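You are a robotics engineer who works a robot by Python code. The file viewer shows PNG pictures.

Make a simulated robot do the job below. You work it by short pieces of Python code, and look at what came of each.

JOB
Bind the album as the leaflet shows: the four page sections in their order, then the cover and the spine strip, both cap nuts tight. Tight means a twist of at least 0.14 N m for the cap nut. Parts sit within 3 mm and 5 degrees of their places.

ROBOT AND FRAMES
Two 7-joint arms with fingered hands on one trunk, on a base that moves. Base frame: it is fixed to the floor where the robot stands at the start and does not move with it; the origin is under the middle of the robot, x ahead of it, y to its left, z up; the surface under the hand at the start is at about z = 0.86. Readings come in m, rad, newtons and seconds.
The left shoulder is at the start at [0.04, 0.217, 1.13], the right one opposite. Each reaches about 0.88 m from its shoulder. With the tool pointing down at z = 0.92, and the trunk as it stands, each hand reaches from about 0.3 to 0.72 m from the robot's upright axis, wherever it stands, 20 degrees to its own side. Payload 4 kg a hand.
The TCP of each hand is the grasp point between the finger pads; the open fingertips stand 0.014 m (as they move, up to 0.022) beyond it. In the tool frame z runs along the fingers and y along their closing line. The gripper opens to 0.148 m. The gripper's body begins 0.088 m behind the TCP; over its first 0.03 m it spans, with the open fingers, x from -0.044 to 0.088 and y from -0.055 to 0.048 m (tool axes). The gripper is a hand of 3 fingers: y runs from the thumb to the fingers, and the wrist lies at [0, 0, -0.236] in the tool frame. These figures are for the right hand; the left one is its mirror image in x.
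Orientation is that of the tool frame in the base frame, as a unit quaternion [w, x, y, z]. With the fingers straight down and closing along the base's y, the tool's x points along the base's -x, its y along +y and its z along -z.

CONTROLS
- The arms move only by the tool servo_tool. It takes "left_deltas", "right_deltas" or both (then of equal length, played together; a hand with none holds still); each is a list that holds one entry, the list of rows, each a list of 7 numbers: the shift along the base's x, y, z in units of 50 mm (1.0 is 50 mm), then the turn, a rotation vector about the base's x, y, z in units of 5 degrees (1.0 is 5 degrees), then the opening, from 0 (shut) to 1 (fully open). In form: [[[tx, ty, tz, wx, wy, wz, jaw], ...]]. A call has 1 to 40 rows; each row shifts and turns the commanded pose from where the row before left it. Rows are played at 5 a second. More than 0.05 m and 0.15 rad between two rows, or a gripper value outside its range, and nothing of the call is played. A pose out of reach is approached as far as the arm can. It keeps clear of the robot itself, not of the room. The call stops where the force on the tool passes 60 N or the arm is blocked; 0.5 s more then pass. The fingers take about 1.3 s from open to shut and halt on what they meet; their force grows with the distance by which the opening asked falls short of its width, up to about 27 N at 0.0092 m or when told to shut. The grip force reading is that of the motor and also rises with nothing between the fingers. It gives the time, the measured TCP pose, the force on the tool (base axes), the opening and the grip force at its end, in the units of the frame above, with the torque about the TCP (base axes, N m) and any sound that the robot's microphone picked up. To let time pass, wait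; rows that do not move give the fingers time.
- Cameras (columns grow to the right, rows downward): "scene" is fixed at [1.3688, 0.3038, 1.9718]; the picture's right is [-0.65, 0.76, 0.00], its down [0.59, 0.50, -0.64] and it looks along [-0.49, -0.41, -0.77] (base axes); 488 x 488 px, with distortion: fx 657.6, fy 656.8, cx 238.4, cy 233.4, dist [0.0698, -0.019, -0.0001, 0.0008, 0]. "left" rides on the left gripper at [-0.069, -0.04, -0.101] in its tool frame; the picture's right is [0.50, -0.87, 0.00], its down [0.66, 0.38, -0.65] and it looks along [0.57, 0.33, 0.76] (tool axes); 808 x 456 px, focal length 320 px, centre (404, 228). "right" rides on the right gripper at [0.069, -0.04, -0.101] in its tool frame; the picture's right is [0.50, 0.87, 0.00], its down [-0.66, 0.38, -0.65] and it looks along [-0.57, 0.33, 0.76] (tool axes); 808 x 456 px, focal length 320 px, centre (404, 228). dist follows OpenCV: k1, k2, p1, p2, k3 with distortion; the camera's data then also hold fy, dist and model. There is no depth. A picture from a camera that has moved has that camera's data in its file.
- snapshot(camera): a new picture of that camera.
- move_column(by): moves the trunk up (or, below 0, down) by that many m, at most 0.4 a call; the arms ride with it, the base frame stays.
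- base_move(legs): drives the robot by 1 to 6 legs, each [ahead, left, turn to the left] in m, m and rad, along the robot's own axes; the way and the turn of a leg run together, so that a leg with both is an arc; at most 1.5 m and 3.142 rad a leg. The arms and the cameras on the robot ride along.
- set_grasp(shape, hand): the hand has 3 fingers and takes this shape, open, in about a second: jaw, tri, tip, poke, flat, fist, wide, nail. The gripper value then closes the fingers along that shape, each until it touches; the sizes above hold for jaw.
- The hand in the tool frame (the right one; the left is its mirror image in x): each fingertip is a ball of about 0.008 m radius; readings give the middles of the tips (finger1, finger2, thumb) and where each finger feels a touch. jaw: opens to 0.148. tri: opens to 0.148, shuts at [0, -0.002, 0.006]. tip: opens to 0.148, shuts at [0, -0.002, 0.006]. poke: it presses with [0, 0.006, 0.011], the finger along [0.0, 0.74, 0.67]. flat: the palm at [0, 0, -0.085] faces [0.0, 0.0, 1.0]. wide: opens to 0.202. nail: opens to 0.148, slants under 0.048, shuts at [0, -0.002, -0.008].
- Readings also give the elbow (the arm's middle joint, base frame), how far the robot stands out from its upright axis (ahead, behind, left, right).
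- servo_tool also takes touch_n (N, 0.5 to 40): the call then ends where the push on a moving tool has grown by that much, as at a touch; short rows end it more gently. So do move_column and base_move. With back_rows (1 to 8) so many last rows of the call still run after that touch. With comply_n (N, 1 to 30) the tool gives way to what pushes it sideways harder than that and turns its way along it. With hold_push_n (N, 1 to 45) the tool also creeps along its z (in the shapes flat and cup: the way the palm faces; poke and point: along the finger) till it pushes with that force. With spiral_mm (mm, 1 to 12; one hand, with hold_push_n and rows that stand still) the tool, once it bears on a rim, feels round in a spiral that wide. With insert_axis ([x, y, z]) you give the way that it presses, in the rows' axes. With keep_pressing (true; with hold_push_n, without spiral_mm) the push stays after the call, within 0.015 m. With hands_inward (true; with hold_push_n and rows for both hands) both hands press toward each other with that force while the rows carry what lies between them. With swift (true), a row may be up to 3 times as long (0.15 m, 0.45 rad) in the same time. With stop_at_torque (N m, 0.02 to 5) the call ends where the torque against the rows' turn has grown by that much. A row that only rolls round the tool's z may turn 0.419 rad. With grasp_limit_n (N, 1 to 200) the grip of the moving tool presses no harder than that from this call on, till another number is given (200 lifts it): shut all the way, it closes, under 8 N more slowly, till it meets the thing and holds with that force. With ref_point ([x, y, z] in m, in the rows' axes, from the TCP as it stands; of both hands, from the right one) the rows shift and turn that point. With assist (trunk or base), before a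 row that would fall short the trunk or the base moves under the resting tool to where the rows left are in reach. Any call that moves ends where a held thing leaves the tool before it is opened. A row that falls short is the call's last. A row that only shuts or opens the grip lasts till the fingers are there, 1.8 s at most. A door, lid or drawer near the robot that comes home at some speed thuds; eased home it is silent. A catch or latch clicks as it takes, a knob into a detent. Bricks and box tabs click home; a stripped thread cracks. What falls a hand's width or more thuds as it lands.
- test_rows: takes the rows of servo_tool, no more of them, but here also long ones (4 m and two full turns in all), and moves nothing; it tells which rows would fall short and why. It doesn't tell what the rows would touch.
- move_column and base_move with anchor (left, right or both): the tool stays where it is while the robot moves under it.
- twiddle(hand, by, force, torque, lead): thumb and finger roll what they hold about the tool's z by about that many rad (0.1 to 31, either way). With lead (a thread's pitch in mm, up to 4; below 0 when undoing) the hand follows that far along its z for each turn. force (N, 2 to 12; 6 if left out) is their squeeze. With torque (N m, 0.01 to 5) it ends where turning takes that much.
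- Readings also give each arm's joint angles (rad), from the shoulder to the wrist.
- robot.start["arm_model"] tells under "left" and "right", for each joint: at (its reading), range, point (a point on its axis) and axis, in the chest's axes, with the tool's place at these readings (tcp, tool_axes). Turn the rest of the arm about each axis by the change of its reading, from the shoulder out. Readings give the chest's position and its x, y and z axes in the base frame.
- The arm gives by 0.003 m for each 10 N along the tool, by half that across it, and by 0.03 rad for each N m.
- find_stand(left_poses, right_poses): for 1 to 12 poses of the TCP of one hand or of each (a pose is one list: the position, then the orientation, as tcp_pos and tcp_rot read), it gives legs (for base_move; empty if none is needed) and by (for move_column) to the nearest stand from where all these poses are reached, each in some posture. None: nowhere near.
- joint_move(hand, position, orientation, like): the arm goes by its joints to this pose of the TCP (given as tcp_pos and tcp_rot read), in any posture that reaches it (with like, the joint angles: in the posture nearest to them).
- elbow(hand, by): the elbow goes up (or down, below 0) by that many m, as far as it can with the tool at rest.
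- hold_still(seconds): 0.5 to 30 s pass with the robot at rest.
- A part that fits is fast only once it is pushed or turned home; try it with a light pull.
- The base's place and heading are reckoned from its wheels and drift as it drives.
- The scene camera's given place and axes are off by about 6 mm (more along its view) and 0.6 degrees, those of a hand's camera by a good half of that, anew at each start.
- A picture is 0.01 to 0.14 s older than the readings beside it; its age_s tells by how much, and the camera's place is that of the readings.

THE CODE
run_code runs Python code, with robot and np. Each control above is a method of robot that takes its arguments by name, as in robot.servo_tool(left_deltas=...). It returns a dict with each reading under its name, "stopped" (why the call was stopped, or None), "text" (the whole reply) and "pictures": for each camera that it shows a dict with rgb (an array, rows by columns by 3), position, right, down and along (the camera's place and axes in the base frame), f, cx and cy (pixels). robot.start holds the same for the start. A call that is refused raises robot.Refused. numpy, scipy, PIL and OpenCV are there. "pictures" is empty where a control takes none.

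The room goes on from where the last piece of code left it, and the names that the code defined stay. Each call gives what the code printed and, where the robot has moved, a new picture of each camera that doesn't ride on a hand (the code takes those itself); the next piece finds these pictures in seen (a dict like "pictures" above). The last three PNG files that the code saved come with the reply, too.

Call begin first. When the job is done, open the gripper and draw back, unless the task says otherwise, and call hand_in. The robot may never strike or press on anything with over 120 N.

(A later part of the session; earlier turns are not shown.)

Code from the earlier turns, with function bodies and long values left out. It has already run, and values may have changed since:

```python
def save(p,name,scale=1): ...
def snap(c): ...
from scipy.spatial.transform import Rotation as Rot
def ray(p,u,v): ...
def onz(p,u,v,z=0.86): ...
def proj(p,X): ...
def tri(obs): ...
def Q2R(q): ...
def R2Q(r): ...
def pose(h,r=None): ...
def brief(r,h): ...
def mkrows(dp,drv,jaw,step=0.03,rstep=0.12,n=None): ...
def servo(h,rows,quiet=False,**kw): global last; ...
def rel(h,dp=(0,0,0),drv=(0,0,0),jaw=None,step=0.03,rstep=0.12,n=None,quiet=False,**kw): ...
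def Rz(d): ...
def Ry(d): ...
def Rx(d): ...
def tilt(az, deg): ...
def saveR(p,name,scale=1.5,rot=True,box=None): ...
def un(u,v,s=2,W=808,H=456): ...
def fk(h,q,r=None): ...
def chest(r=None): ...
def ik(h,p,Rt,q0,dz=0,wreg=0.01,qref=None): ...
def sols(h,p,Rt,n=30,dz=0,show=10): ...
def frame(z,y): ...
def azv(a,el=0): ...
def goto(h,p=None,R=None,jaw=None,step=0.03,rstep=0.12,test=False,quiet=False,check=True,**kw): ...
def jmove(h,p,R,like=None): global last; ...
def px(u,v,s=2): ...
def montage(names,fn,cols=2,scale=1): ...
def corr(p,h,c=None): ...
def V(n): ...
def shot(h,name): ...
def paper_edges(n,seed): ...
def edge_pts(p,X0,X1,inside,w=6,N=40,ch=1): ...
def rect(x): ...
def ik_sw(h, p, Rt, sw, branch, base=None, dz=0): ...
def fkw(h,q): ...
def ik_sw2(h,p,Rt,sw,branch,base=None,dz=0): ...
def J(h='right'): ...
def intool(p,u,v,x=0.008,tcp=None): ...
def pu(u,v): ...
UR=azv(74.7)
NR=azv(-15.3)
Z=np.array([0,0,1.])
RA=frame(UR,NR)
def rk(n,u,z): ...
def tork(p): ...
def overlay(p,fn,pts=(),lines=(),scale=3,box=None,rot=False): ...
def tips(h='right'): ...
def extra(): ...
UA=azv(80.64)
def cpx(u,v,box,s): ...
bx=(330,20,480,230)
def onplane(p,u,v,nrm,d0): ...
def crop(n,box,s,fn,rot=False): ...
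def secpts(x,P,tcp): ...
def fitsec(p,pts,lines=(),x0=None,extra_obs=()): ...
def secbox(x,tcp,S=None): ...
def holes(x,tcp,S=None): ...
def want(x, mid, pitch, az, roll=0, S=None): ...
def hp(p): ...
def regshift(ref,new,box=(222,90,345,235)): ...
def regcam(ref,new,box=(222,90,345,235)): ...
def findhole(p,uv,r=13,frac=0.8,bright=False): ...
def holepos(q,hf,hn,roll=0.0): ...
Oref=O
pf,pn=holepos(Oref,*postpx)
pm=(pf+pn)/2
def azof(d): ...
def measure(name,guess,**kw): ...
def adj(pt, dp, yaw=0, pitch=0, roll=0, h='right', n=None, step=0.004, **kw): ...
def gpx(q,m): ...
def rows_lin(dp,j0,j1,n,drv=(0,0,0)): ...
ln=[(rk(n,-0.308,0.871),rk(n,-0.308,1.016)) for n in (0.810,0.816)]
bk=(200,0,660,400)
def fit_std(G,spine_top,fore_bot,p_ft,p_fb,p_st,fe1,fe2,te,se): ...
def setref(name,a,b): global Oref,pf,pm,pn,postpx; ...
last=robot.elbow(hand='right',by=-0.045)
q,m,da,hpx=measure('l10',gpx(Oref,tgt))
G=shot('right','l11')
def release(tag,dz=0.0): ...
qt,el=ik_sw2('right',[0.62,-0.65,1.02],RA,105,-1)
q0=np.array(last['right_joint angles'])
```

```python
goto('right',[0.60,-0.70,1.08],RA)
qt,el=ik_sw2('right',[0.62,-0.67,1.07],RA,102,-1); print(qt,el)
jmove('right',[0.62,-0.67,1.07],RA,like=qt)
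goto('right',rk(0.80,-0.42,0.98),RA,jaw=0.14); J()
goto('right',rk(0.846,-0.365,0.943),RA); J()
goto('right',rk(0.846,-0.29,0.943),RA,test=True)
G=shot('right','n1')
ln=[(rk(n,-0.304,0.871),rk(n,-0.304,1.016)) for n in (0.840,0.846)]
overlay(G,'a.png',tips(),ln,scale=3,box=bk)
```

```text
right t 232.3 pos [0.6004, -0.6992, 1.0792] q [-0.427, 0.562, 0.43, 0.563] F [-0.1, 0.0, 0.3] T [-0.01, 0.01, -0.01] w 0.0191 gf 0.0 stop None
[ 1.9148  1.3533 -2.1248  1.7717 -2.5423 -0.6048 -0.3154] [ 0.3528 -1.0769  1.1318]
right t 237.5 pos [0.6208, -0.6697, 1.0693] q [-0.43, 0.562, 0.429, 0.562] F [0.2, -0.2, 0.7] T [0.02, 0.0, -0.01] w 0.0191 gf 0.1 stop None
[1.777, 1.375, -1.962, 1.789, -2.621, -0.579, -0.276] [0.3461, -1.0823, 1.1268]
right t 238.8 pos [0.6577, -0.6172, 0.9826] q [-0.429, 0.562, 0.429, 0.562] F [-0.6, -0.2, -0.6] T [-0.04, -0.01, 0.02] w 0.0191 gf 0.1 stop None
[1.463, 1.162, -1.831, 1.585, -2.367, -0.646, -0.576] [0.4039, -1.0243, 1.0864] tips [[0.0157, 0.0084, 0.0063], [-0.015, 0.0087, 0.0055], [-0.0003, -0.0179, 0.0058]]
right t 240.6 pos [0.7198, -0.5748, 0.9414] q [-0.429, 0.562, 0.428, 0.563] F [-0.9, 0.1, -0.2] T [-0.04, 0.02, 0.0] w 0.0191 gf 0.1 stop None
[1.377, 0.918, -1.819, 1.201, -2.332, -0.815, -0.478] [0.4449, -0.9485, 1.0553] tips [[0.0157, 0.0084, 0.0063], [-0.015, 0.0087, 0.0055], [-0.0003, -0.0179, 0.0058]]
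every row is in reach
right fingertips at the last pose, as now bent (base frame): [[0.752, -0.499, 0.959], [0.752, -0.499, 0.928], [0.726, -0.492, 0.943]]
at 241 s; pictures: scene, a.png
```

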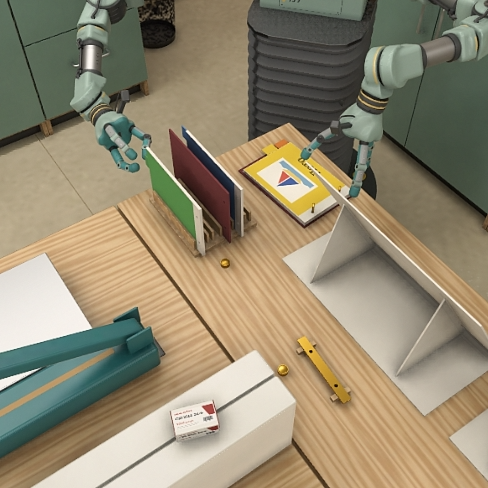

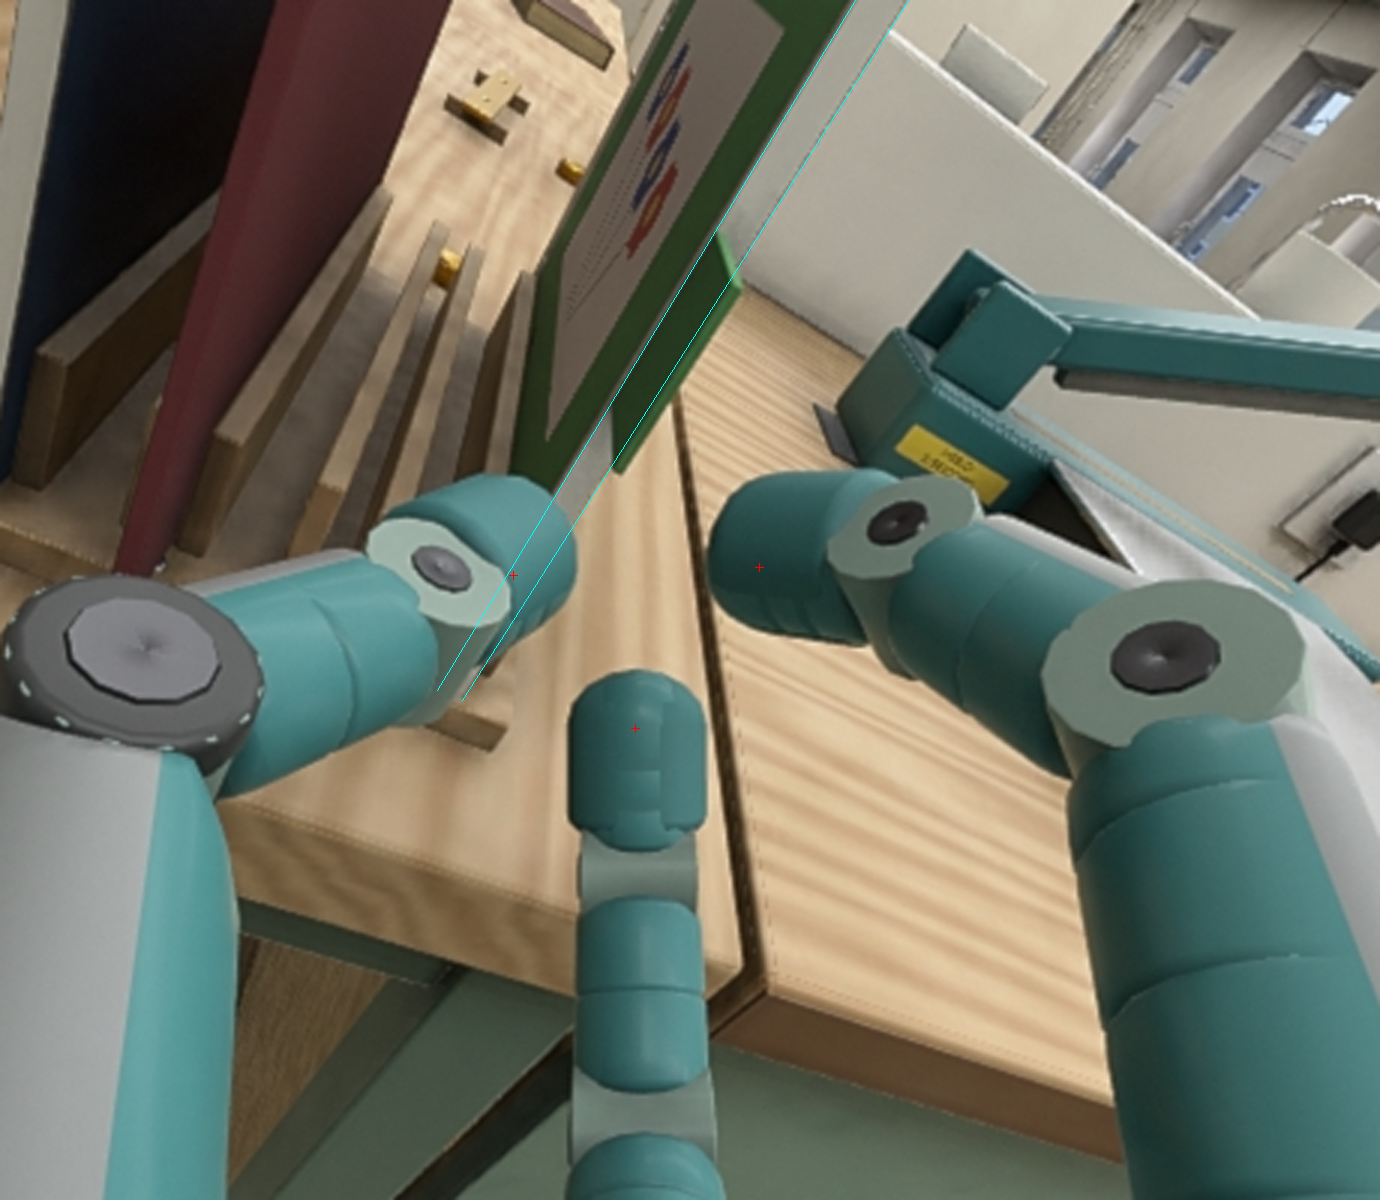

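```python
def pull_and_take(n0,u_edge,d1,pull,d2,tag,z=0.943):
    goto('right',rk(n0,u_edge+d1-0.006,z),RA,step=0.006,touch_n=2); extra(); print(tork(pose('right')[0]))
    assert last['stopped'] is None
    shot('right',tag+'a')
    rel('right',jaw=0.0,n=1); rel('right',n=1); extra()
    rel('right',-UR*pull+Z*0.001,step=0.005,touch_n=6); extra()
    assert last['stopped'] is None
    shot('right',tag+'b')
    rel('right',jaw=0.14,n=1)
    goto('right',rk(n0,u_edge-pull+d2-0.006,z),RA,step=0.006,touch_n=2); extra(); print(tork(pose('right')[0]))
    assert last['stopped'] is None
    shot('right',tag+'c')
    rel('right',jaw=0.0,n=1); rel('right',n=3); extra()
    rel('right',Z*0.012-UR*0.002,step=0.003)
    rel('right',Z*0.05-UR*0.006,step=0.008,touch_n=4); extra(); J()
    shot('right',tag+'d'); montage([tag+k for k in 'abcd'],'a.png')
pull_and_take(0.8465,-0.304,0.02,0.05,0.054,'p')
```

```text
right t 244.8 pos [0.7422, -0.5031, 0.9409] q [-0.43, 0.561, 0.429, 0.562] F [0.0, -0.3, -0.3] T [0.02, 0.01, 0.0] w 0.0191 gf 0.1 stop None
[]
[ 0.8486 -0.2894  0.9409]
right t 246.1 pos [0.7428, -0.5015, 0.9423] q [-0.43, 0.561, 0.43, 0.562] F [-1.4, 1.6, 0.3] T [0.0, -0.01, 0.02] w 0.0065 gf 27.6 stop None
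right t 246.4 pos [0.7427, -0.5014, 0.9423] q [-0.429, 0.563, 0.429, 0.562] F [-1.4, 1.1, -0.4] T [0.05, 0.01, 0.0] w 0.0068 gf 27.1 stop None
['left_mean force: [0.11, -0.24, -0.1]', 'right_mean force: [-1.55, 1.62, 0.17]', 'right_touch: [-, -, [-0.0001, -0.0078, 0.0054]]']
right t 249.2 pos [0.7289, -0.5517, 0.9437] q [-0.428, 0.563, 0.429, 0.562] F [-0.9, 0.1, -0.5] T [-0.03, -0.03, 0.01] w 0.0067 gf 26.9 stop None
['right_touch: [-, -, [-0.0003, -0.0085, 0.0052]]']
right t 250.7 pos [0.7286, -0.5516, 0.9441] q [-0.429, 0.562, 0.429, 0.563] F [-0.2, 0.4, -0.3] T [0.01, 0.0, 0.01] w 0.0194 gf 0.1 stop None
right t 252.5 pos [0.7359, -0.5187, 0.9437] q [-0.429, 0.561, 0.429, 0.563] F [-0.2, 0.2, -0.5] T [0.02, 0.03, 0.0] w 0.0195 gf 0.1 stop None
[]
[ 0.8467 -0.3061  0.9437]
right t 253.5 pos [0.7359, -0.5191, 0.9437] q [-0.429, 0.562, 0.429, 0.562] F [0.0, 1.0, 0.4] T [-0.02, -0.03, 0.02] w 0.0085 gf 4.3 stop None
right t 254.3 pos [0.7358, -0.5185, 0.944] q [-0.429, 0.562, 0.429, 0.562] F [-0.6, 0.5, 0.1] T [-0.04, -0.01, 0.06] w 0.0092 gf 26.9 stop None
['left_mean force: [-0.08, -0.27, 0.1]', 'right_mean force: [0.05, 0.62, 0.45]', 'right_touch: [-, -, [-0.0002, -0.0075, 0.0052]]']
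right t 255.7 pos [0.7369, -0.5219, 0.9532] q [-0.429, 0.562, 0.429, 0.562] F [-1.0, -0.1, -0.7] T [-0.02, 0.03, 0.0] w 0.0091 gf 26.7 stop None
right t 258.1 pos [0.7345, -0.5263, 1.005] q [-0.428, 0.563, 0.43, 0.562] F [-0.4, 0.5, -2.0] T [-0.04, 0.02, 0.01] w 0.0091 gf 27.1 stop None
['right_touch: [-, -, [-0.0002, -0.0072, 0.0042]]']
[1.525, 0.841, -1.861, 1.194, -2.379, -0.7, -0.396] [0.4598, -0.9187, 1.093] tips [[0.0036, 0.0045, 0.0045], [-0.0061, 0.0043, 0.0031], [-0.0002, -0.0118, 0.0041]]
at 258 s; pictures: scene, a.png
```

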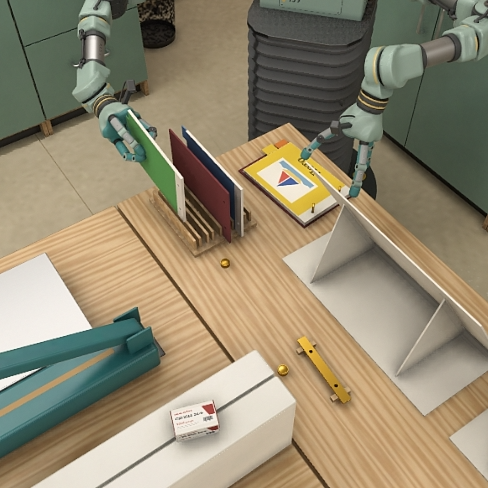

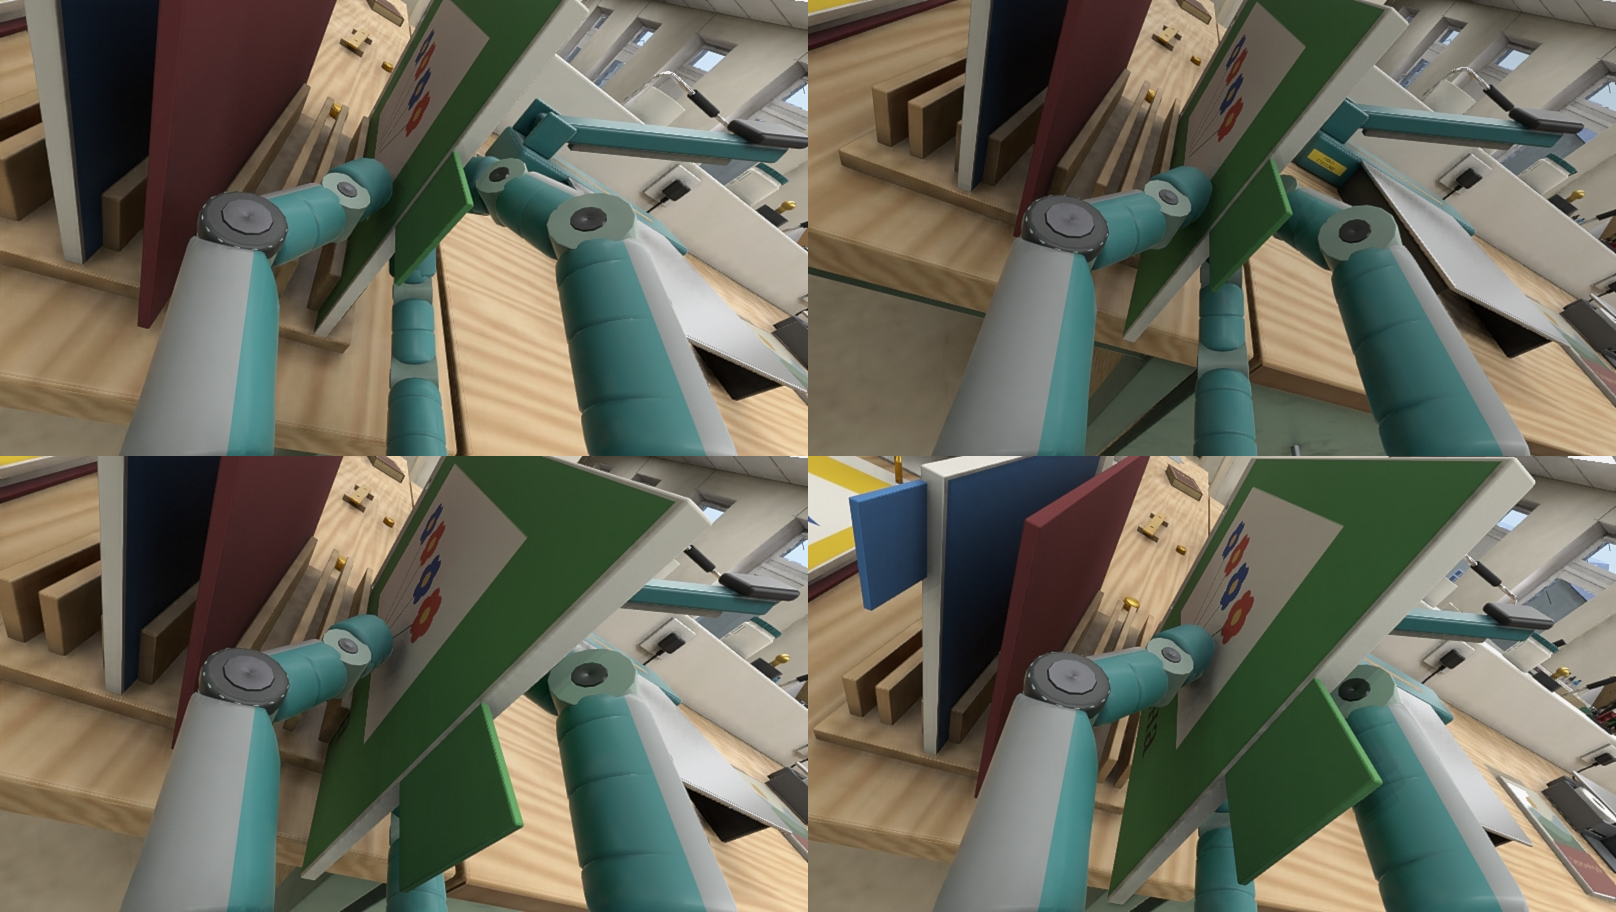

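```python
goto('right',rk(0.846,-0.345,1.135),RA,step=0.015); J()
last=robot.elbow(hand='right',by=0.04); J()
def simpath(h,way):
    q=np.array(last[h+'_joint angles']); p0,R0_=pose(h)
    for p,Rr in way:
        drv=(Rr*R0_.inv()).as_rotvec()
        for t in np.linspace(0,1,9)[1:]:
            q,e,el,mg=ik(h,p0+(np.array(p)-p0)*t,Rot.from_rotvec(drv*t)*R0_,q,wreg=0.02)
            if t in (0.5,1): print(np.round(q,2),'err %.3f'%e,np.round(el,2))
        p0,R0_=np.array(p),Rr
RAp=frame(azv(74.7,-8),NR); RFp=frame(azv(76,-6),[0,0,-1])
print('a');simpath('right',[([0.56,-0.54,1.145],RAp),([0.50,-0.53,1.04],RAp),([0.46,-0.52,1.0],RFp)])
print('b');simpath('right',[([0.70,-0.56,1.135],RFp),([0.53,-0.54,1.10],RFp),([0.46,-0.52,1.0],RFp)])
```

```text
right t 260.4 pos [0.7262, -0.5555, 1.1345] q [-0.429, 0.562, 0.43, 0.561] F [0.3, 0.2, -1.2] T [-0.07, -0.01, 0.0] w 0.0091 gf 26.9 stop None
[1.885, 0.929, -2.026, 1.318, -2.505, -0.644, -0.117] [0.4395, -0.9561, 1.1703] tips [[0.0036, 0.0045, 0.0045], [-0.0061, 0.0043, 0.0031], [-0.0002, -0.0118, 0.0041]]
[2.059, 0.846, -2.381, 1.316, -2.08, -0.775, -0.323] [0.4354, -0.939, 1.2094] tips [[0.0036, 0.0045, 0.0045], [-0.0061, 0.0043, 0.0031], [-0.0002, -0.0118, 0.0041]]
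a
[ 2.22  0.96 -2.4   1.71 -2.1  -0.45 -0.54] err 0.000 [ 0.41 -0.98  1.23]
[ 2.28  1.08 -2.26  2.04 -2.12 -0.07 -0.74] err 0.000 [ 0.39 -1.02  1.22]
[ 1.75  1.19 -1.74  2.18 -2.43  0.18 -0.73] err 0.001 [ 0.4  -1.03  1.14]
[ 1.35  1.19 -1.44  2.28 -2.79  0.3  -0.6 ] err 0.000 [ 0.4  -1.03  1.08]
[ 1.02  1.15 -1.13  2.33 -2.68  0.37 -0.06] err 0.000 [ 0.39 -1.03  1.03]
[ 0.69  1.05 -0.82  2.37 -2.62  0.48  0.47] err 0.000 [ 0.37 -1.02  0.97]
b
[ 2.16  0.81 -2.54  1.37 -1.99 -0.77  0.42] err 0.000 [ 0.43 -0.93  1.24]
[ 2.2   0.82 -2.55  1.4  -2.11 -0.76  1.3 ] err 0.000 [ 0.42 -0.94  1.24]
[ 2.25  0.99 -2.45  1.82 -2.05 -0.42  0.92] err 0.000 [ 0.4  -0.99  1.23]
[ 1.72  1.21 -1.71  2.16 -2.2   0.12  0.62] err 0.002 [ 0.39 -1.04  1.13]
[ 1.23  1.19 -1.29  2.29 -2.64  0.28  0.81] err 0.000 [ 0.39 -1.03  1.06]
[ 0.85  1.11 -1.03  2.37 -2.84  0.41  0.76] err 0.000 [ 0.38 -1.02  1.  ]
at 261 s; pictures: scene
```

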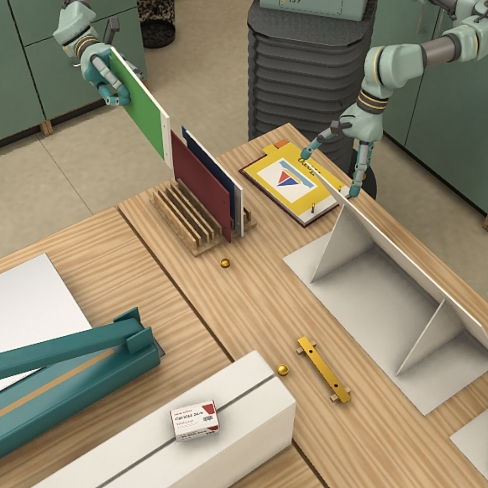

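```python
RAu=frame(azv(74.7,14),NR); RFu=frame(azv(74,8),[0,0,-1])
print('a');simpath('right',[([0.70,-0.555,1.125],RAu),([0.55,-0.52,1.12],RAu),([0.50,-0.51,1.0],RAu),([0.46,-0.50,0.97],RFu),([0.46,-0.45,0.94],frame(azv(72,-2),[0,0,-1]))])
```

```text
a
[ 1.93  0.9  -2.25  1.37 -1.96 -0.79 -0.51] err 0.000 [ 0.44 -0.95  1.18]
[ 1.82  0.93 -2.13  1.42 -1.83 -0.85 -0.68] err 0.000 [ 0.44 -0.95  1.15]
[ 1.81  1.03 -2.06  1.78 -1.63 -0.66 -1.11] err 0.000 [ 0.43 -0.99  1.15]
[ 1.8   1.07 -2.04  2.08 -1.23 -0.63 -1.62] err 0.000 [ 0.42 -1.    1.14]
[ 1.66  1.04 -2.08  2.12 -1.19 -0.78 -1.72] err 0.000 [ 0.43 -0.99  1.11]
[ 1.5   0.99 -2.1   2.12 -1.2  -0.93 -1.78] err 0.000 [ 0.43 -0.97  1.08]
[ 1.39  1.   -2.    2.2  -1.08 -0.87 -1.21] err 0.000 [ 0.43 -0.98  1.06]
[ 1.27  1.02 -1.88  2.25 -1.02 -0.77 -0.6 ] err 0.000 [ 0.42 -0.98  1.04]
[ 1.33  0.94 -1.92  2.25 -0.79 -0.79 -0.76] err 0.000 [ 0.44 -0.96  1.04]
[ 1.39  0.85 -1.97  2.24 -0.57 -0.84 -0.88] err 0.000 [ 0.45 -0.93  1.05]
at 261 s; pictures: none, as the robot has not moved
```

```python
goto('right',[0.70,-0.555,1.13],RAu,step=0.015,rstep=0.06)
goto('right',[0.55,-0.53,1.125],RAu,step=0.015); J()
goto('right',[0.495,-0.52,1.01],RAu,step=0.015); J()
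goto('right',[0.46,-0.52,0.98],RFu,rstep=0.08); J(); extra()
G=shot('right','q1');O=shot('left','q2')
overlay(G,'a.png',scale=2);overlay(O,'b.png',scale=5,box=bx)
```

```text
right t 262.8 pos [0.6984, -0.5561, 1.1306] q [-0.479, 0.489, 0.374, 0.626] F [0.2, 0.7, -1.2] T [-0.07, 0.0, -0.01] w 0.0091 gf 26.9 stop None
right t 265.5 pos [0.55, -0.5304, 1.1231] q [-0.48, 0.488, 0.374, 0.626] F [0.3, -0.3, -0.9] T [-0.03, 0.01, 0.01] w 0.0091 gf 26.8 stop None
[1.737, 1.126, -1.925, 2.096, -1.281, -0.543, -1.63] [0.4099, -1.0113, 1.1282] tips [[0.0036, 0.0045, 0.0045], [-0.0061, 0.0043, 0.0031], [-0.0002, -0.0118, 0.0041]]
right t 267.6 pos [0.4936, -0.5177, 1.0092] q [-0.477, 0.49, 0.372, 0.627] F [-0.7, 0.6, -1.4] T [0.0, 0.02, -0.01] w 0.0091 gf 27.1 stop None
[1.456, 1.058, -2.002, 2.189, -1.194, -0.841, -1.857] [0.4191, -0.9934, 1.0727] tips [[0.0036, 0.0045, 0.0045], [-0.0061, 0.0043, 0.0031], [-0.0002, -0.0118, 0.0041]]
right t 272.3 pos [0.4612, -0.5192, 0.9805] q [0.749, -0.648, 0.09, -0.103] F [0.1, -0.2, -1.4] T [-0.06, 0.02, 0.01] w 0.0091 gf 27.7 stop None
[1.183, 1.094, -1.758, 2.278, -1.094, -0.675, -0.6] [0.4023, -1.0094, 1.0367] tips [[0.0036, 0.0045, 0.0045], [-0.0061, 0.0043, 0.0031], [-0.0002, -0.0118, 0.0041]]
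['right_touch: [-, -, [0.0001, -0.0068, 0.0047]]']
at 272 s; pictures: scene, a.png, b.png
```

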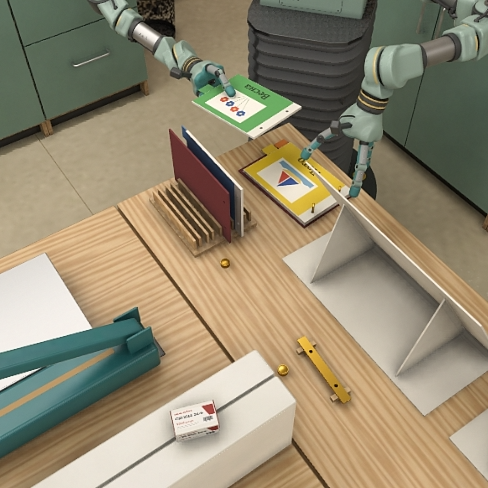

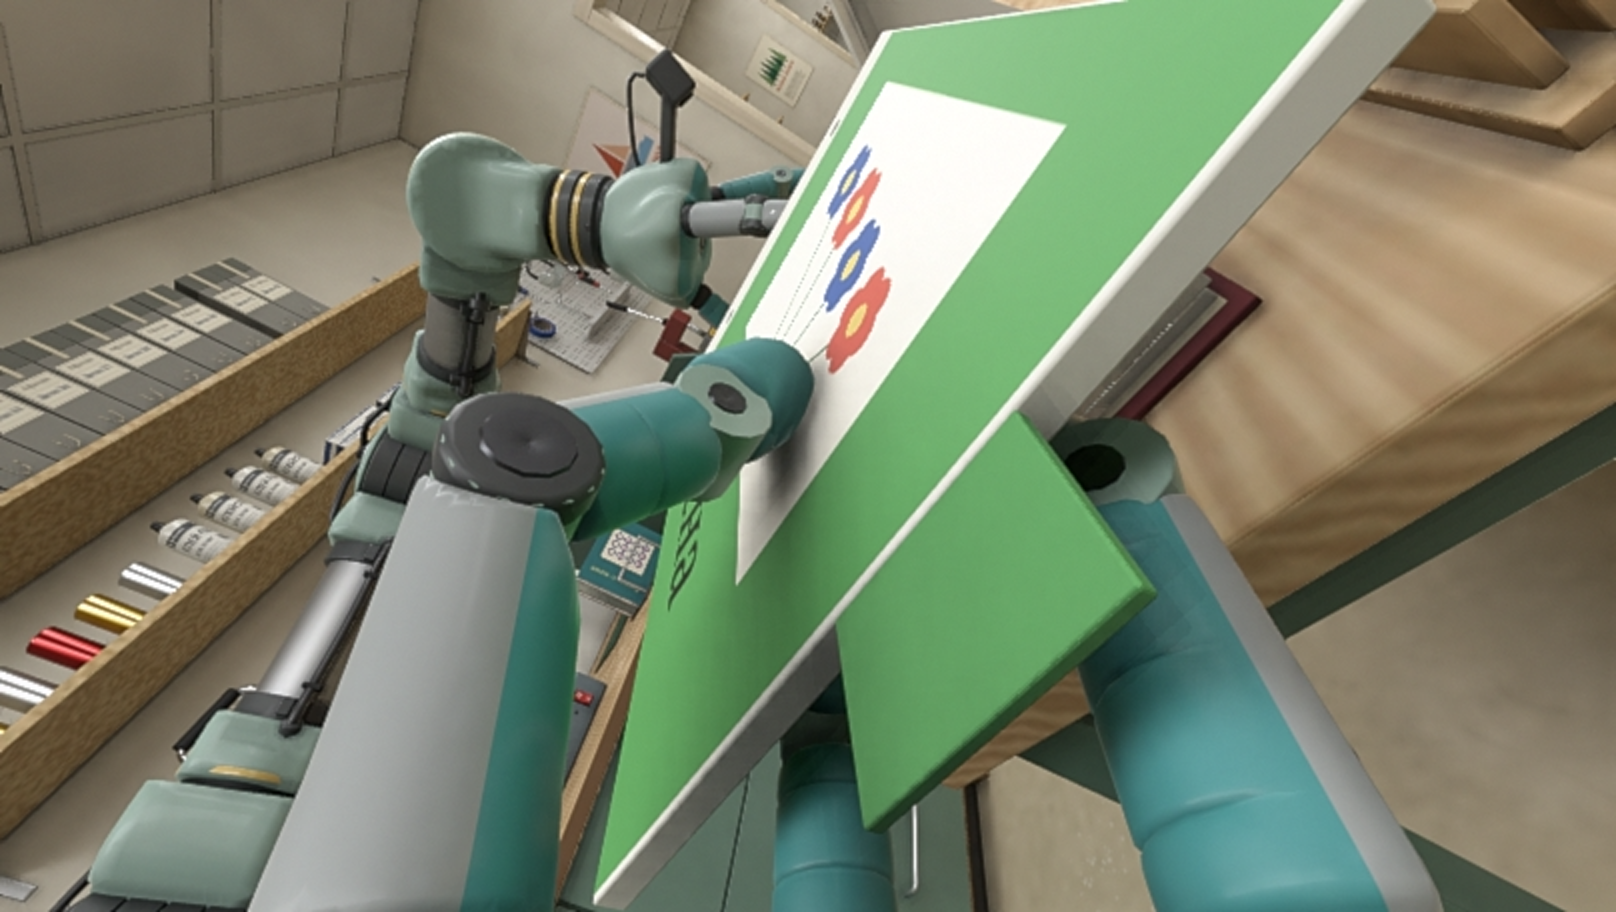

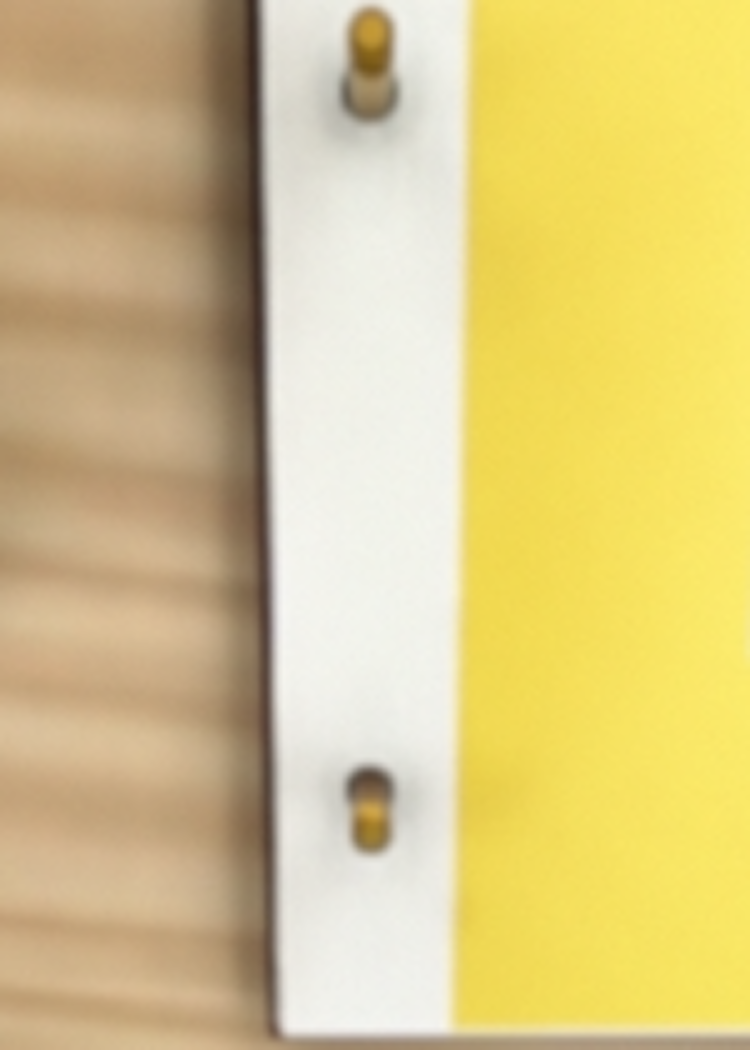

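```python
G=V('q1')
xs=fit_std(G,(884,31),(594,897),(1066,125),(737,586),(887,82),(1345,0),(1000,412),(1122,0),(760,262))
setref('q2',(371,32),(371,831))
AZ=azof(pf-pn)+90
def bring(xs,pitch,tag,S=None,dz=0.017):
    global q,m,da,hpx
    tp,tR=want(xs,pm+Z*dz-UA*0.003,pitch,AZ,S=S)
    goto('right',tp-UA*0.10+Z*0.012,tR,step=0.015,rstep=0.06); J()
    goto('right',tp,tR,step=0.012,touch_n=3); J(); extra()
    O1=shot('left',tag); overlay(O1,'a.png',list(holes(xs,pose('right'),S)),scale=2)
bring(xs,5.5,'q3')
```

```text
fit [ 0.0107 -0.0068 -0.0508] [-1.551  -8.911   1.2789] res [ 0.3  0.7  0.1  0.4 -0.7  0.4  0.2 -0.7  0.7 -0.4 -0.1 -0.2  0.5 -0.8]
posts [ 0.5458 -0.2063  0.9   ] [ 0.4671 -0.1922  0.9   ] 79.80933579688394
right t 274.0 pos [0.4611, -0.4444, 0.9363] q [-0.671, 0.722, -0.107, 0.126] F [-0.2, -0.3, -0.6] T [-0.03, 0.02, 0.01] w 0.0091 gf 27.2 stop None
[1.319, 0.841, -1.883, 2.248, -0.457, -0.831, -1.058] [0.448, -0.9237, 1.0388] tips [[0.0036, 0.0045, 0.0045], [-0.0061, 0.0043, 0.0031], [-0.0002, -0.0118, 0.0041]]
right t 279.3 pos [0.4771, -0.3464, 0.9265] q [-0.671, 0.723, -0.107, 0.126] F [-0.4, 0.2, -0.5] T [-0.05, -0.01, 0.02] w 0.0091 gf 26.5 stop None
[1.333, 0.567, -1.85, 2.0, -0.36, -0.846, -1.047] [0.4675, -0.8282, 1.0315] tips [[0.0036, 0.0045, 0.0045], [-0.0061, 0.0043, 0.0031], [-0.0002, -0.0118, 0.0041]]
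['right_touch: [-, -, [0.001, -0.0064, 0.0043]]']
at 279 s; pictures: scene, a.png
```

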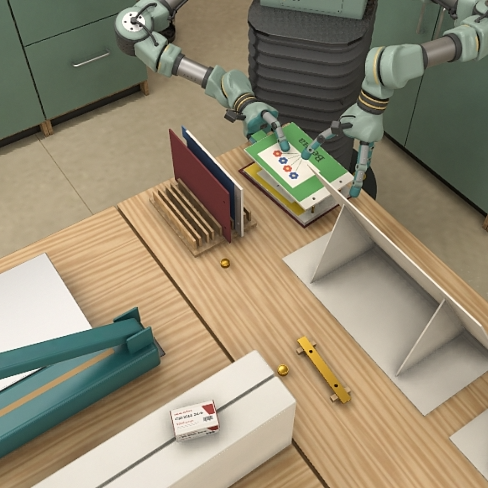

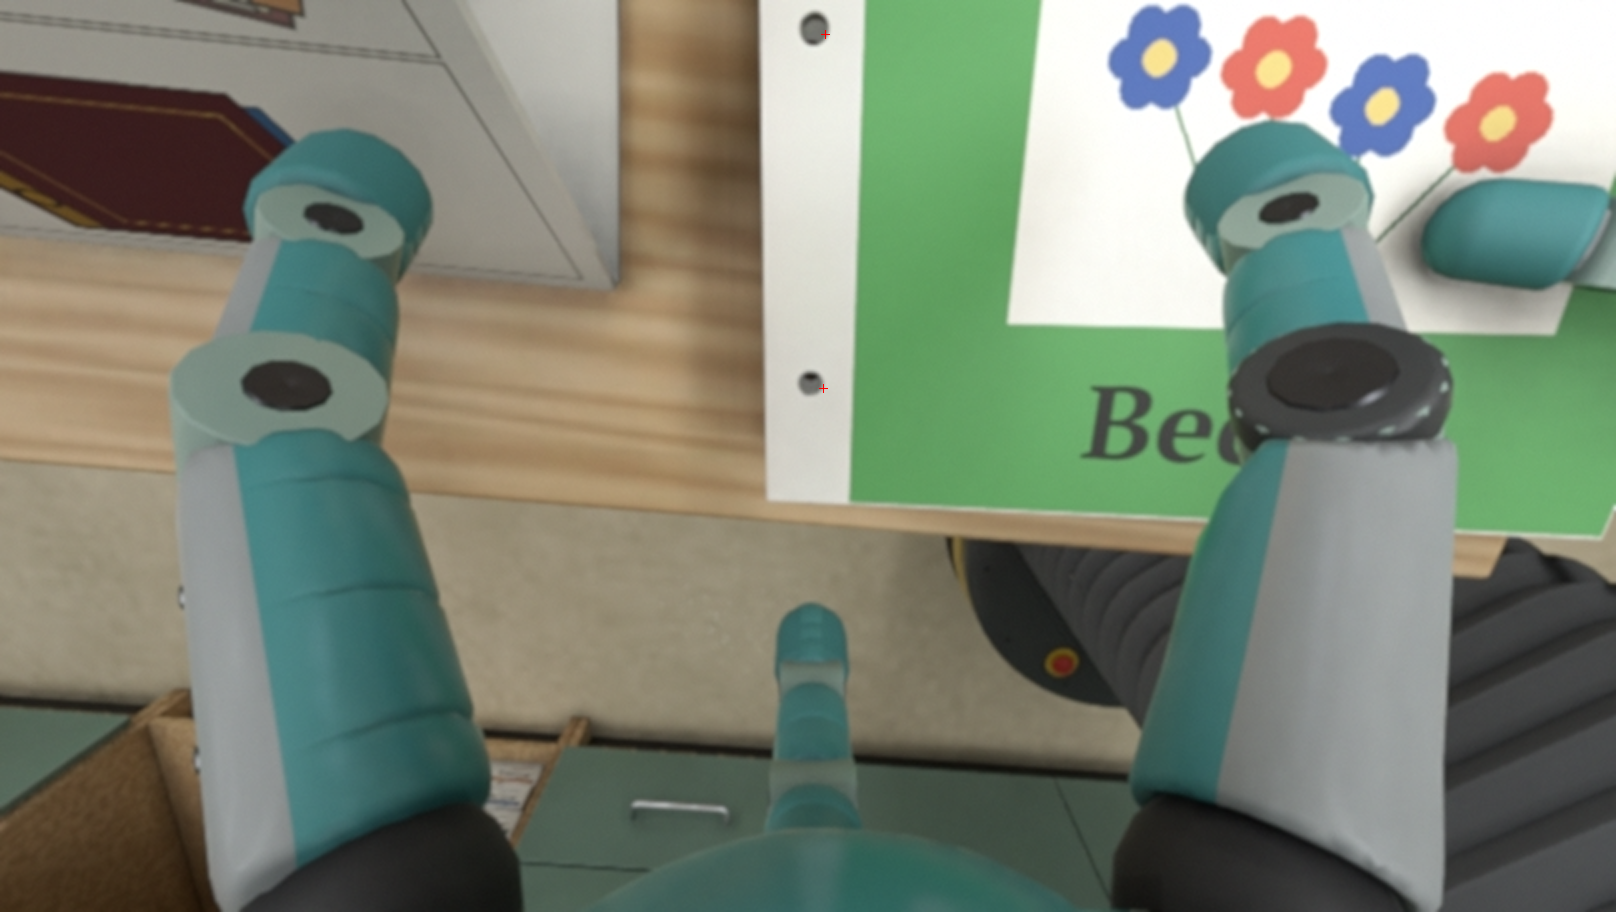

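```python
def align(tag,guess,t=0.006,**kw):
    global q,m,da,hpx
    q,m,da,hpx=measure(tag,guess,**kw)
    for k in range(5):
        tgt=pm+Z*(t+(0.005 if k==0 else 0.002))
        g=1.0 if k==0 else 0.8
        d=tgt-m; d[:2]*=g
        adj(m,d,yaw=-da*g,n=4,touch_n=2)
        q,m,da,hpx=measure(tag,gpx(Oref,tgt),**kw)
        if k>0 and np.linalg.norm((m-pm)[:2])<0.0008 and abs(da)<0.5: break
    overlay(q,'a.png',[pf,pn],scale=4,box=(340,0,470,230))
    return np.linalg.norm((m-pm)[:2])<0.0012
def thread(tag,pitch=1.2,**kw):
    global q,m,da,hpx
    tgt=pm+Z*(-0.002); d=tgt-m; d[:2]*=0.7
    adj(m,d,pitch=pitch,n=8,touch_n=2); extra()
    q,m,da,hpx=measure(tag,gpx(Oref,tgt),**kw)
    G=shot('right',tag+'r')
    overlay(q,'b.png',[pf,pn],scale=4,box=(340,0,470,230));overlay(G,'c.png',scale=1.5)
if align('q4',[px(814,28),px(810,383)]): thread('q5')
```

```text
reg [ 0.6611 -0.6707] cc 0.98
holes px [406.7  13.8] [404.8 191.1] dia 16.6 12.8 err n,u,z mm [ 0.15 -0.36 17.22] yaw -0.53
right t 280.6 pos [0.478, -0.3461, 0.9205] q [-0.67, 0.725, -0.104, 0.123] F [-0.4, -0.9, -1.4] T [-0.03, 0.02, -0.01] w 0.0091 gf 27.9 stop None
reg [ 0.6343 -0.5773] cc 0.98
holes px [405.4  18.3] [404.9 188.5] dia 15.8 12.4 err n,u,z mm [ 0.2  -0.16 10.45] yaw -0.10
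right t 281.9 pos [0.4784, -0.3458, 0.915] q [-0.67, 0.725, -0.104, 0.123] F [0.7, 0.3, -0.5] T [-0.09, 0.01, 0.01] w 0.0091 gf 27.0 stop None
reg [ 0.5531 -0.6036] cc 0.98
holes px [403.6  19.8] [403.5 186.9] dia 15.6 12.2 err n,u,z mm [0.43 0.56 7.23] yaw -0.06
right t 284.0 pos [0.4781, -0.3456, 0.9102] q [-0.665, 0.73, -0.105, 0.121] F [0.3, -0.3, -1.5] T [-0.06, 0.04, 0.03] w 0.0091 gf 26.8 stop None
['right_touch: [-, -, [-0.0001, -0.0075, 0.0042]]']
reg [ 0.6563 -0.6117] cc 0.98
holes px [405.1  25.3] [405. 185.] dia 15.1 12.2 err n,u,z mm [-0.04 -0.18 -0.35] yaw 0.01
at 284 s; pictures: scene, a.png, b.png, c.png
```

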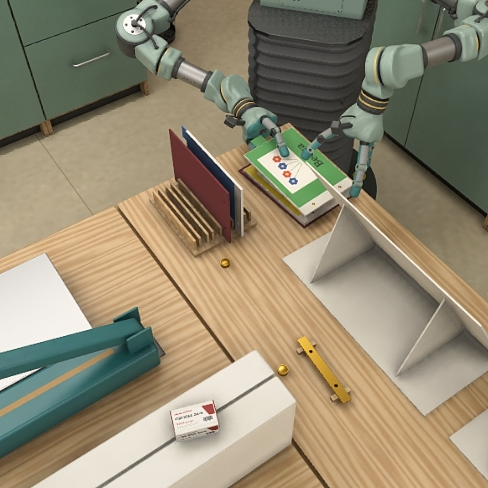

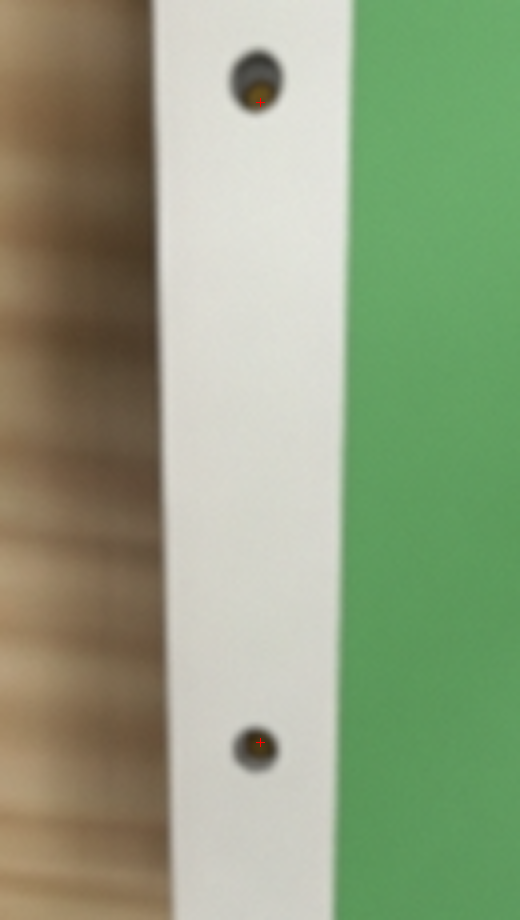

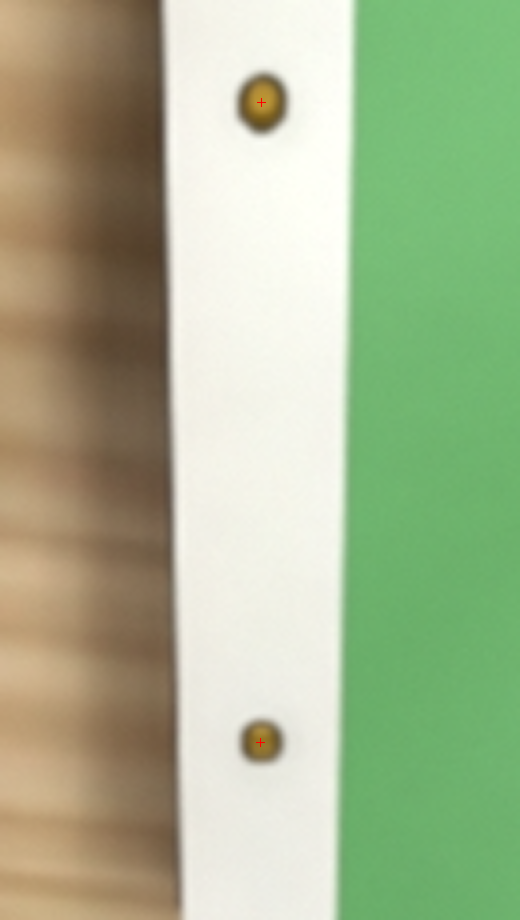

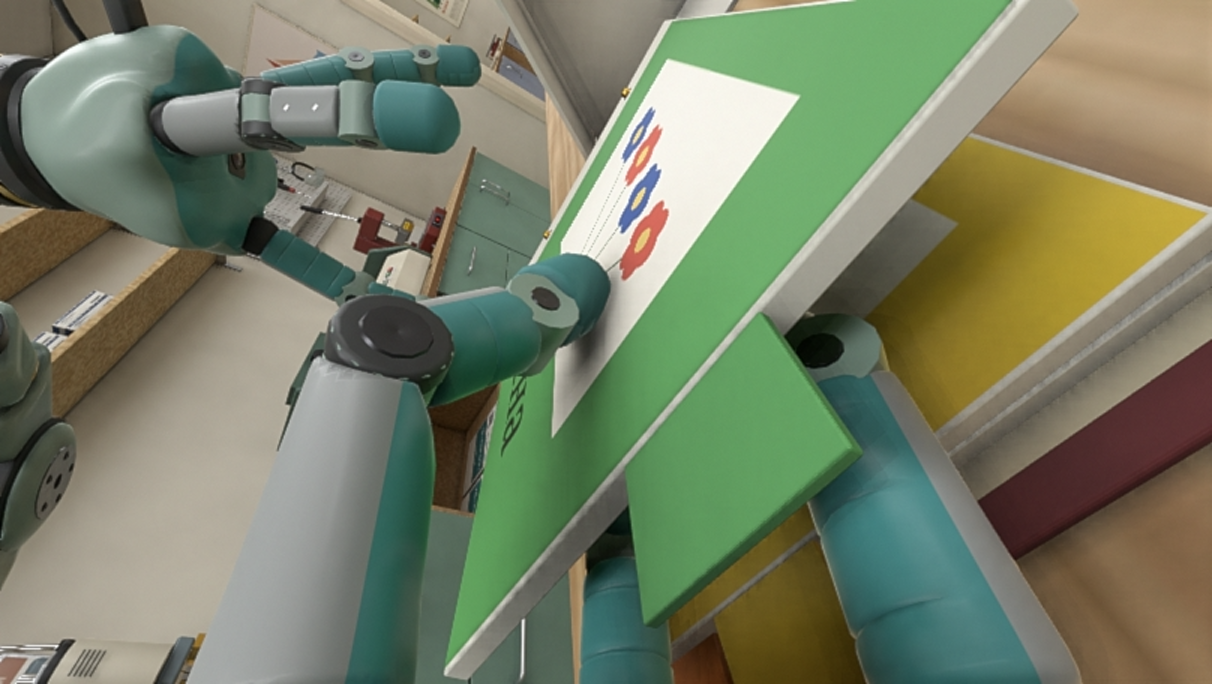

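```python
adj(m,Z*(-0.005),pitch=2.0,n=6,touch_n=3); extra()
release('r',-0.001)
```

```text
right t 285.8 pos [0.4766, -0.3435, 0.9106] q [-0.651, 0.742, -0.104, 0.121] F [-0.1, 1.7, -1.9] T [-0.03, 0.01, 0.02] w 0.0088 gf 27.1 stop None
['right_touch: [-, -, [0.0001, -0.007, 0.0031]]']
right t 287.0 pos [0.4766, -0.3461, 0.9115] q [-0.652, 0.741, -0.104, 0.12] F [-0.2, -0.3, -1.6] T [0.0, 0.0, -0.02] w 0.0189 gf 0.1 stop None
right t 287.6 pos [0.4767, -0.3461, 0.9115] q [-0.652, 0.741, -0.104, 0.12] F [-1.5, -0.9, -1.0] T [-0.03, 0.01, 0.02] w 0.0177 gf 0.0 stop None
['left_mean force: [0.18, -0.15, 0.36]', 'right_mean force: [-0.31, -0.46, -0.82]', 'right_touch: [[0.009, 0.0007, 0.0049], [-0.0112, -0.0007, 0.0041], -]']
right t 289.2 pos [0.476, -0.3648, 0.9134] q [-0.652, 0.741, -0.104, 0.12] F [-0.1, -0.4, -1.2] T [0.01, 0.03, 0.0] w 0.0375 gf 0.1 stop None
['right_touch: [[0.0248, 0.0068, 0.0069], [-0.0226, 0.0061, 0.0067], -]']
right t 291.5 pos [0.4683, -0.4113, 0.9123] q [-0.652, 0.741, -0.104, 0.12] F [-0.4, -0.1, -1.0] T [0.01, 0.0, -0.01] w 0.0474 gf 0.1 stop None
['right_touch: [-, [-0.0282, 0.0103, 0.0101], -]']
right t 293.6 pos [0.4627, -0.4493, 0.9106] q [-0.652, 0.741, -0.104, 0.12] F [-0.4, -0.3, 0.0] T [0.0, 0.01, 0.0] w 0.048 gf 0.1 stop None
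[]
at 294 s; pictures: scene, a.png
```

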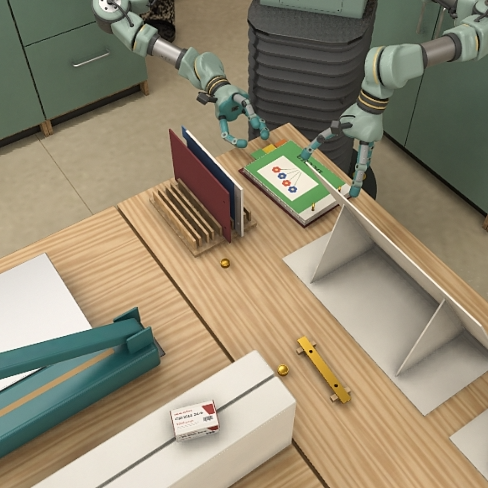

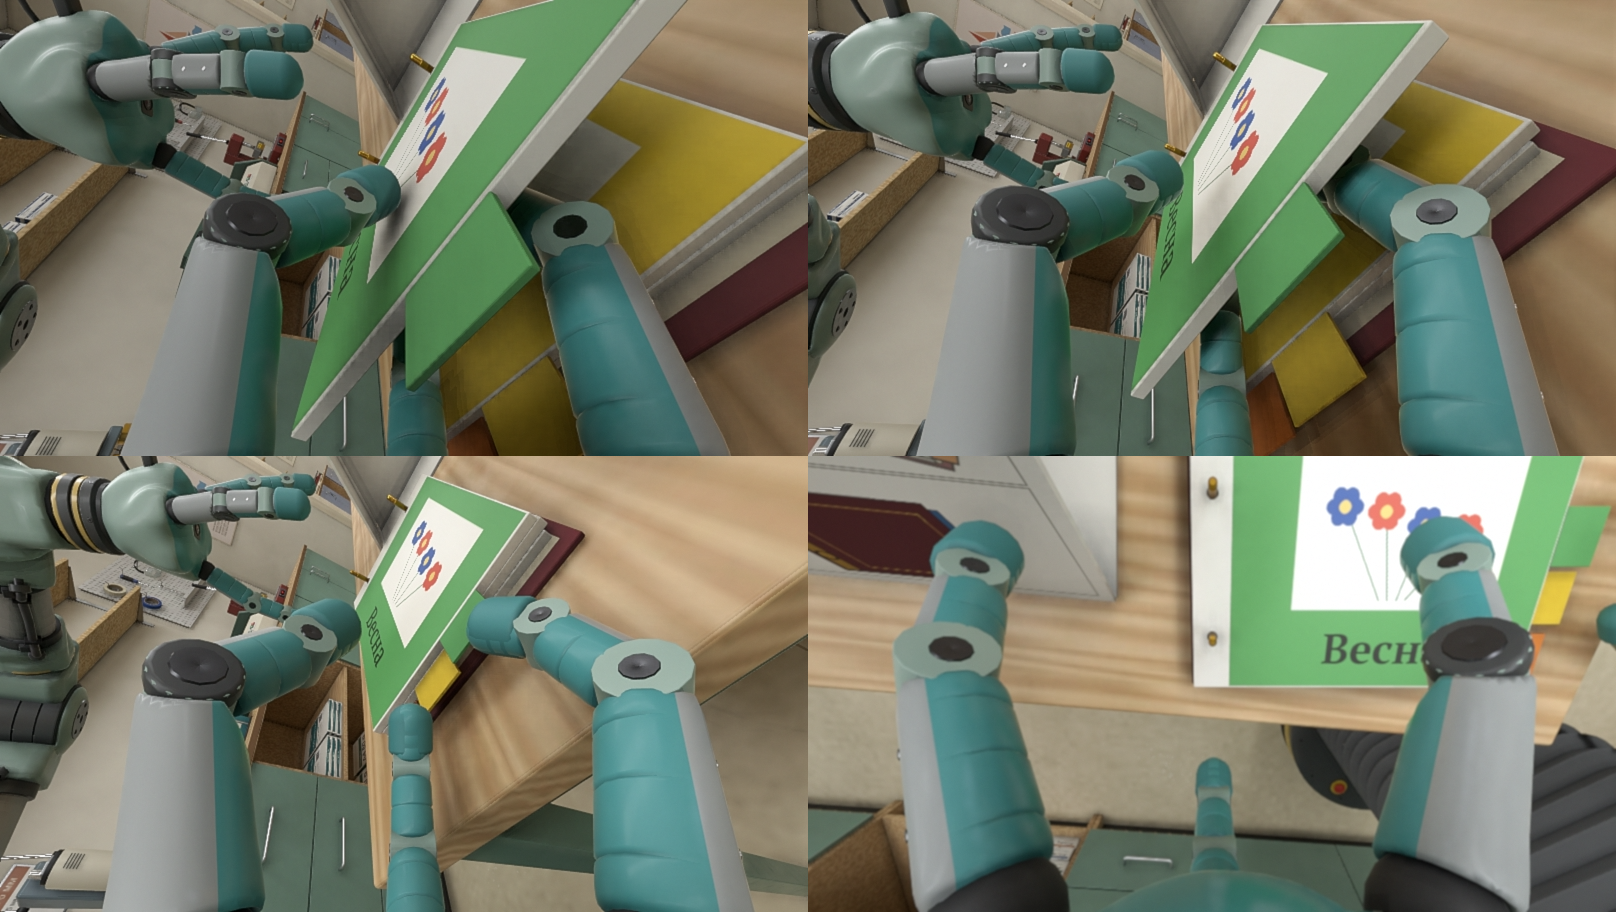

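```python
goto('right',[0.47,-0.54,0.97],frame(azv(74,3),[0,0,-1]),step=0.02); J()
goto('right',rk(0.72,-0.41,0.99),RA,jaw=0.11); J()
goto('right',rk(0.7465,-0.36,0.998),RA); J()
G=shot('right','s1')
ln=[(rk(n,-0.300,0.871),rk(n,-0.300,1.016)) for n in (0.742,0.748)]+[(rk(0.743,-0.322,0.983),rk(0.743,-0.322,1.014))]
overlay(G,'a.png',tips(),ln,scale=3,box=bk)
```

```text
right t 296.2 pos [0.4676, -0.538, 0.9698] q [0.717, -0.682, 0.098, -0.103] F [0.1, 0.2, -0.3] T [-0.02, -0.02, 0.02] w 0.048 gf 0.0 stop None
[1.169, 1.168, -1.712, 2.297, -1.033, -0.546, -0.693] [0.3899, -1.0338, 1.0479] tips [[0.0278, 0.015, 0.0059], [-0.028, 0.0152, 0.0058], [0.0, -0.0306, 0.0066]]
right t 299.5 pos [0.5898, -0.5879, 0.987] q [-0.428, 0.562, 0.431, 0.562] F [-0.2, -0.6, -0.4] T [0.02, 0.01, 0.01] w 0.0166 gf 0.1 stop None
[1.414, 1.222, -1.794, 1.894, -2.103, -0.426, -1.033] [0.3855, -1.0411, 1.0846] tips [[0.0139, 0.0076, 0.0064], [-0.013, 0.008, 0.0059], [-0.0007, -0.0159, 0.0062]]
right t 300.4 pos [0.623, -0.5431, 0.9997] q [-0.428, 0.562, 0.43, 0.561] F [-0.4, 0.7, -0.2] T [-0.01, -0.03, -0.04] w 0.0166 gf 0.0 stop None
[1.456, 1.082, -1.78, 1.763, -2.108, -0.389, -0.983] [0.4207, -0.9995, 1.0888] tips [[0.0139, 0.0076, 0.0064], [-0.013, 0.008, 0.0059], [-0.0007, -0.0159, 0.0062]]
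at 300 s; pictures: scene, a.png
```

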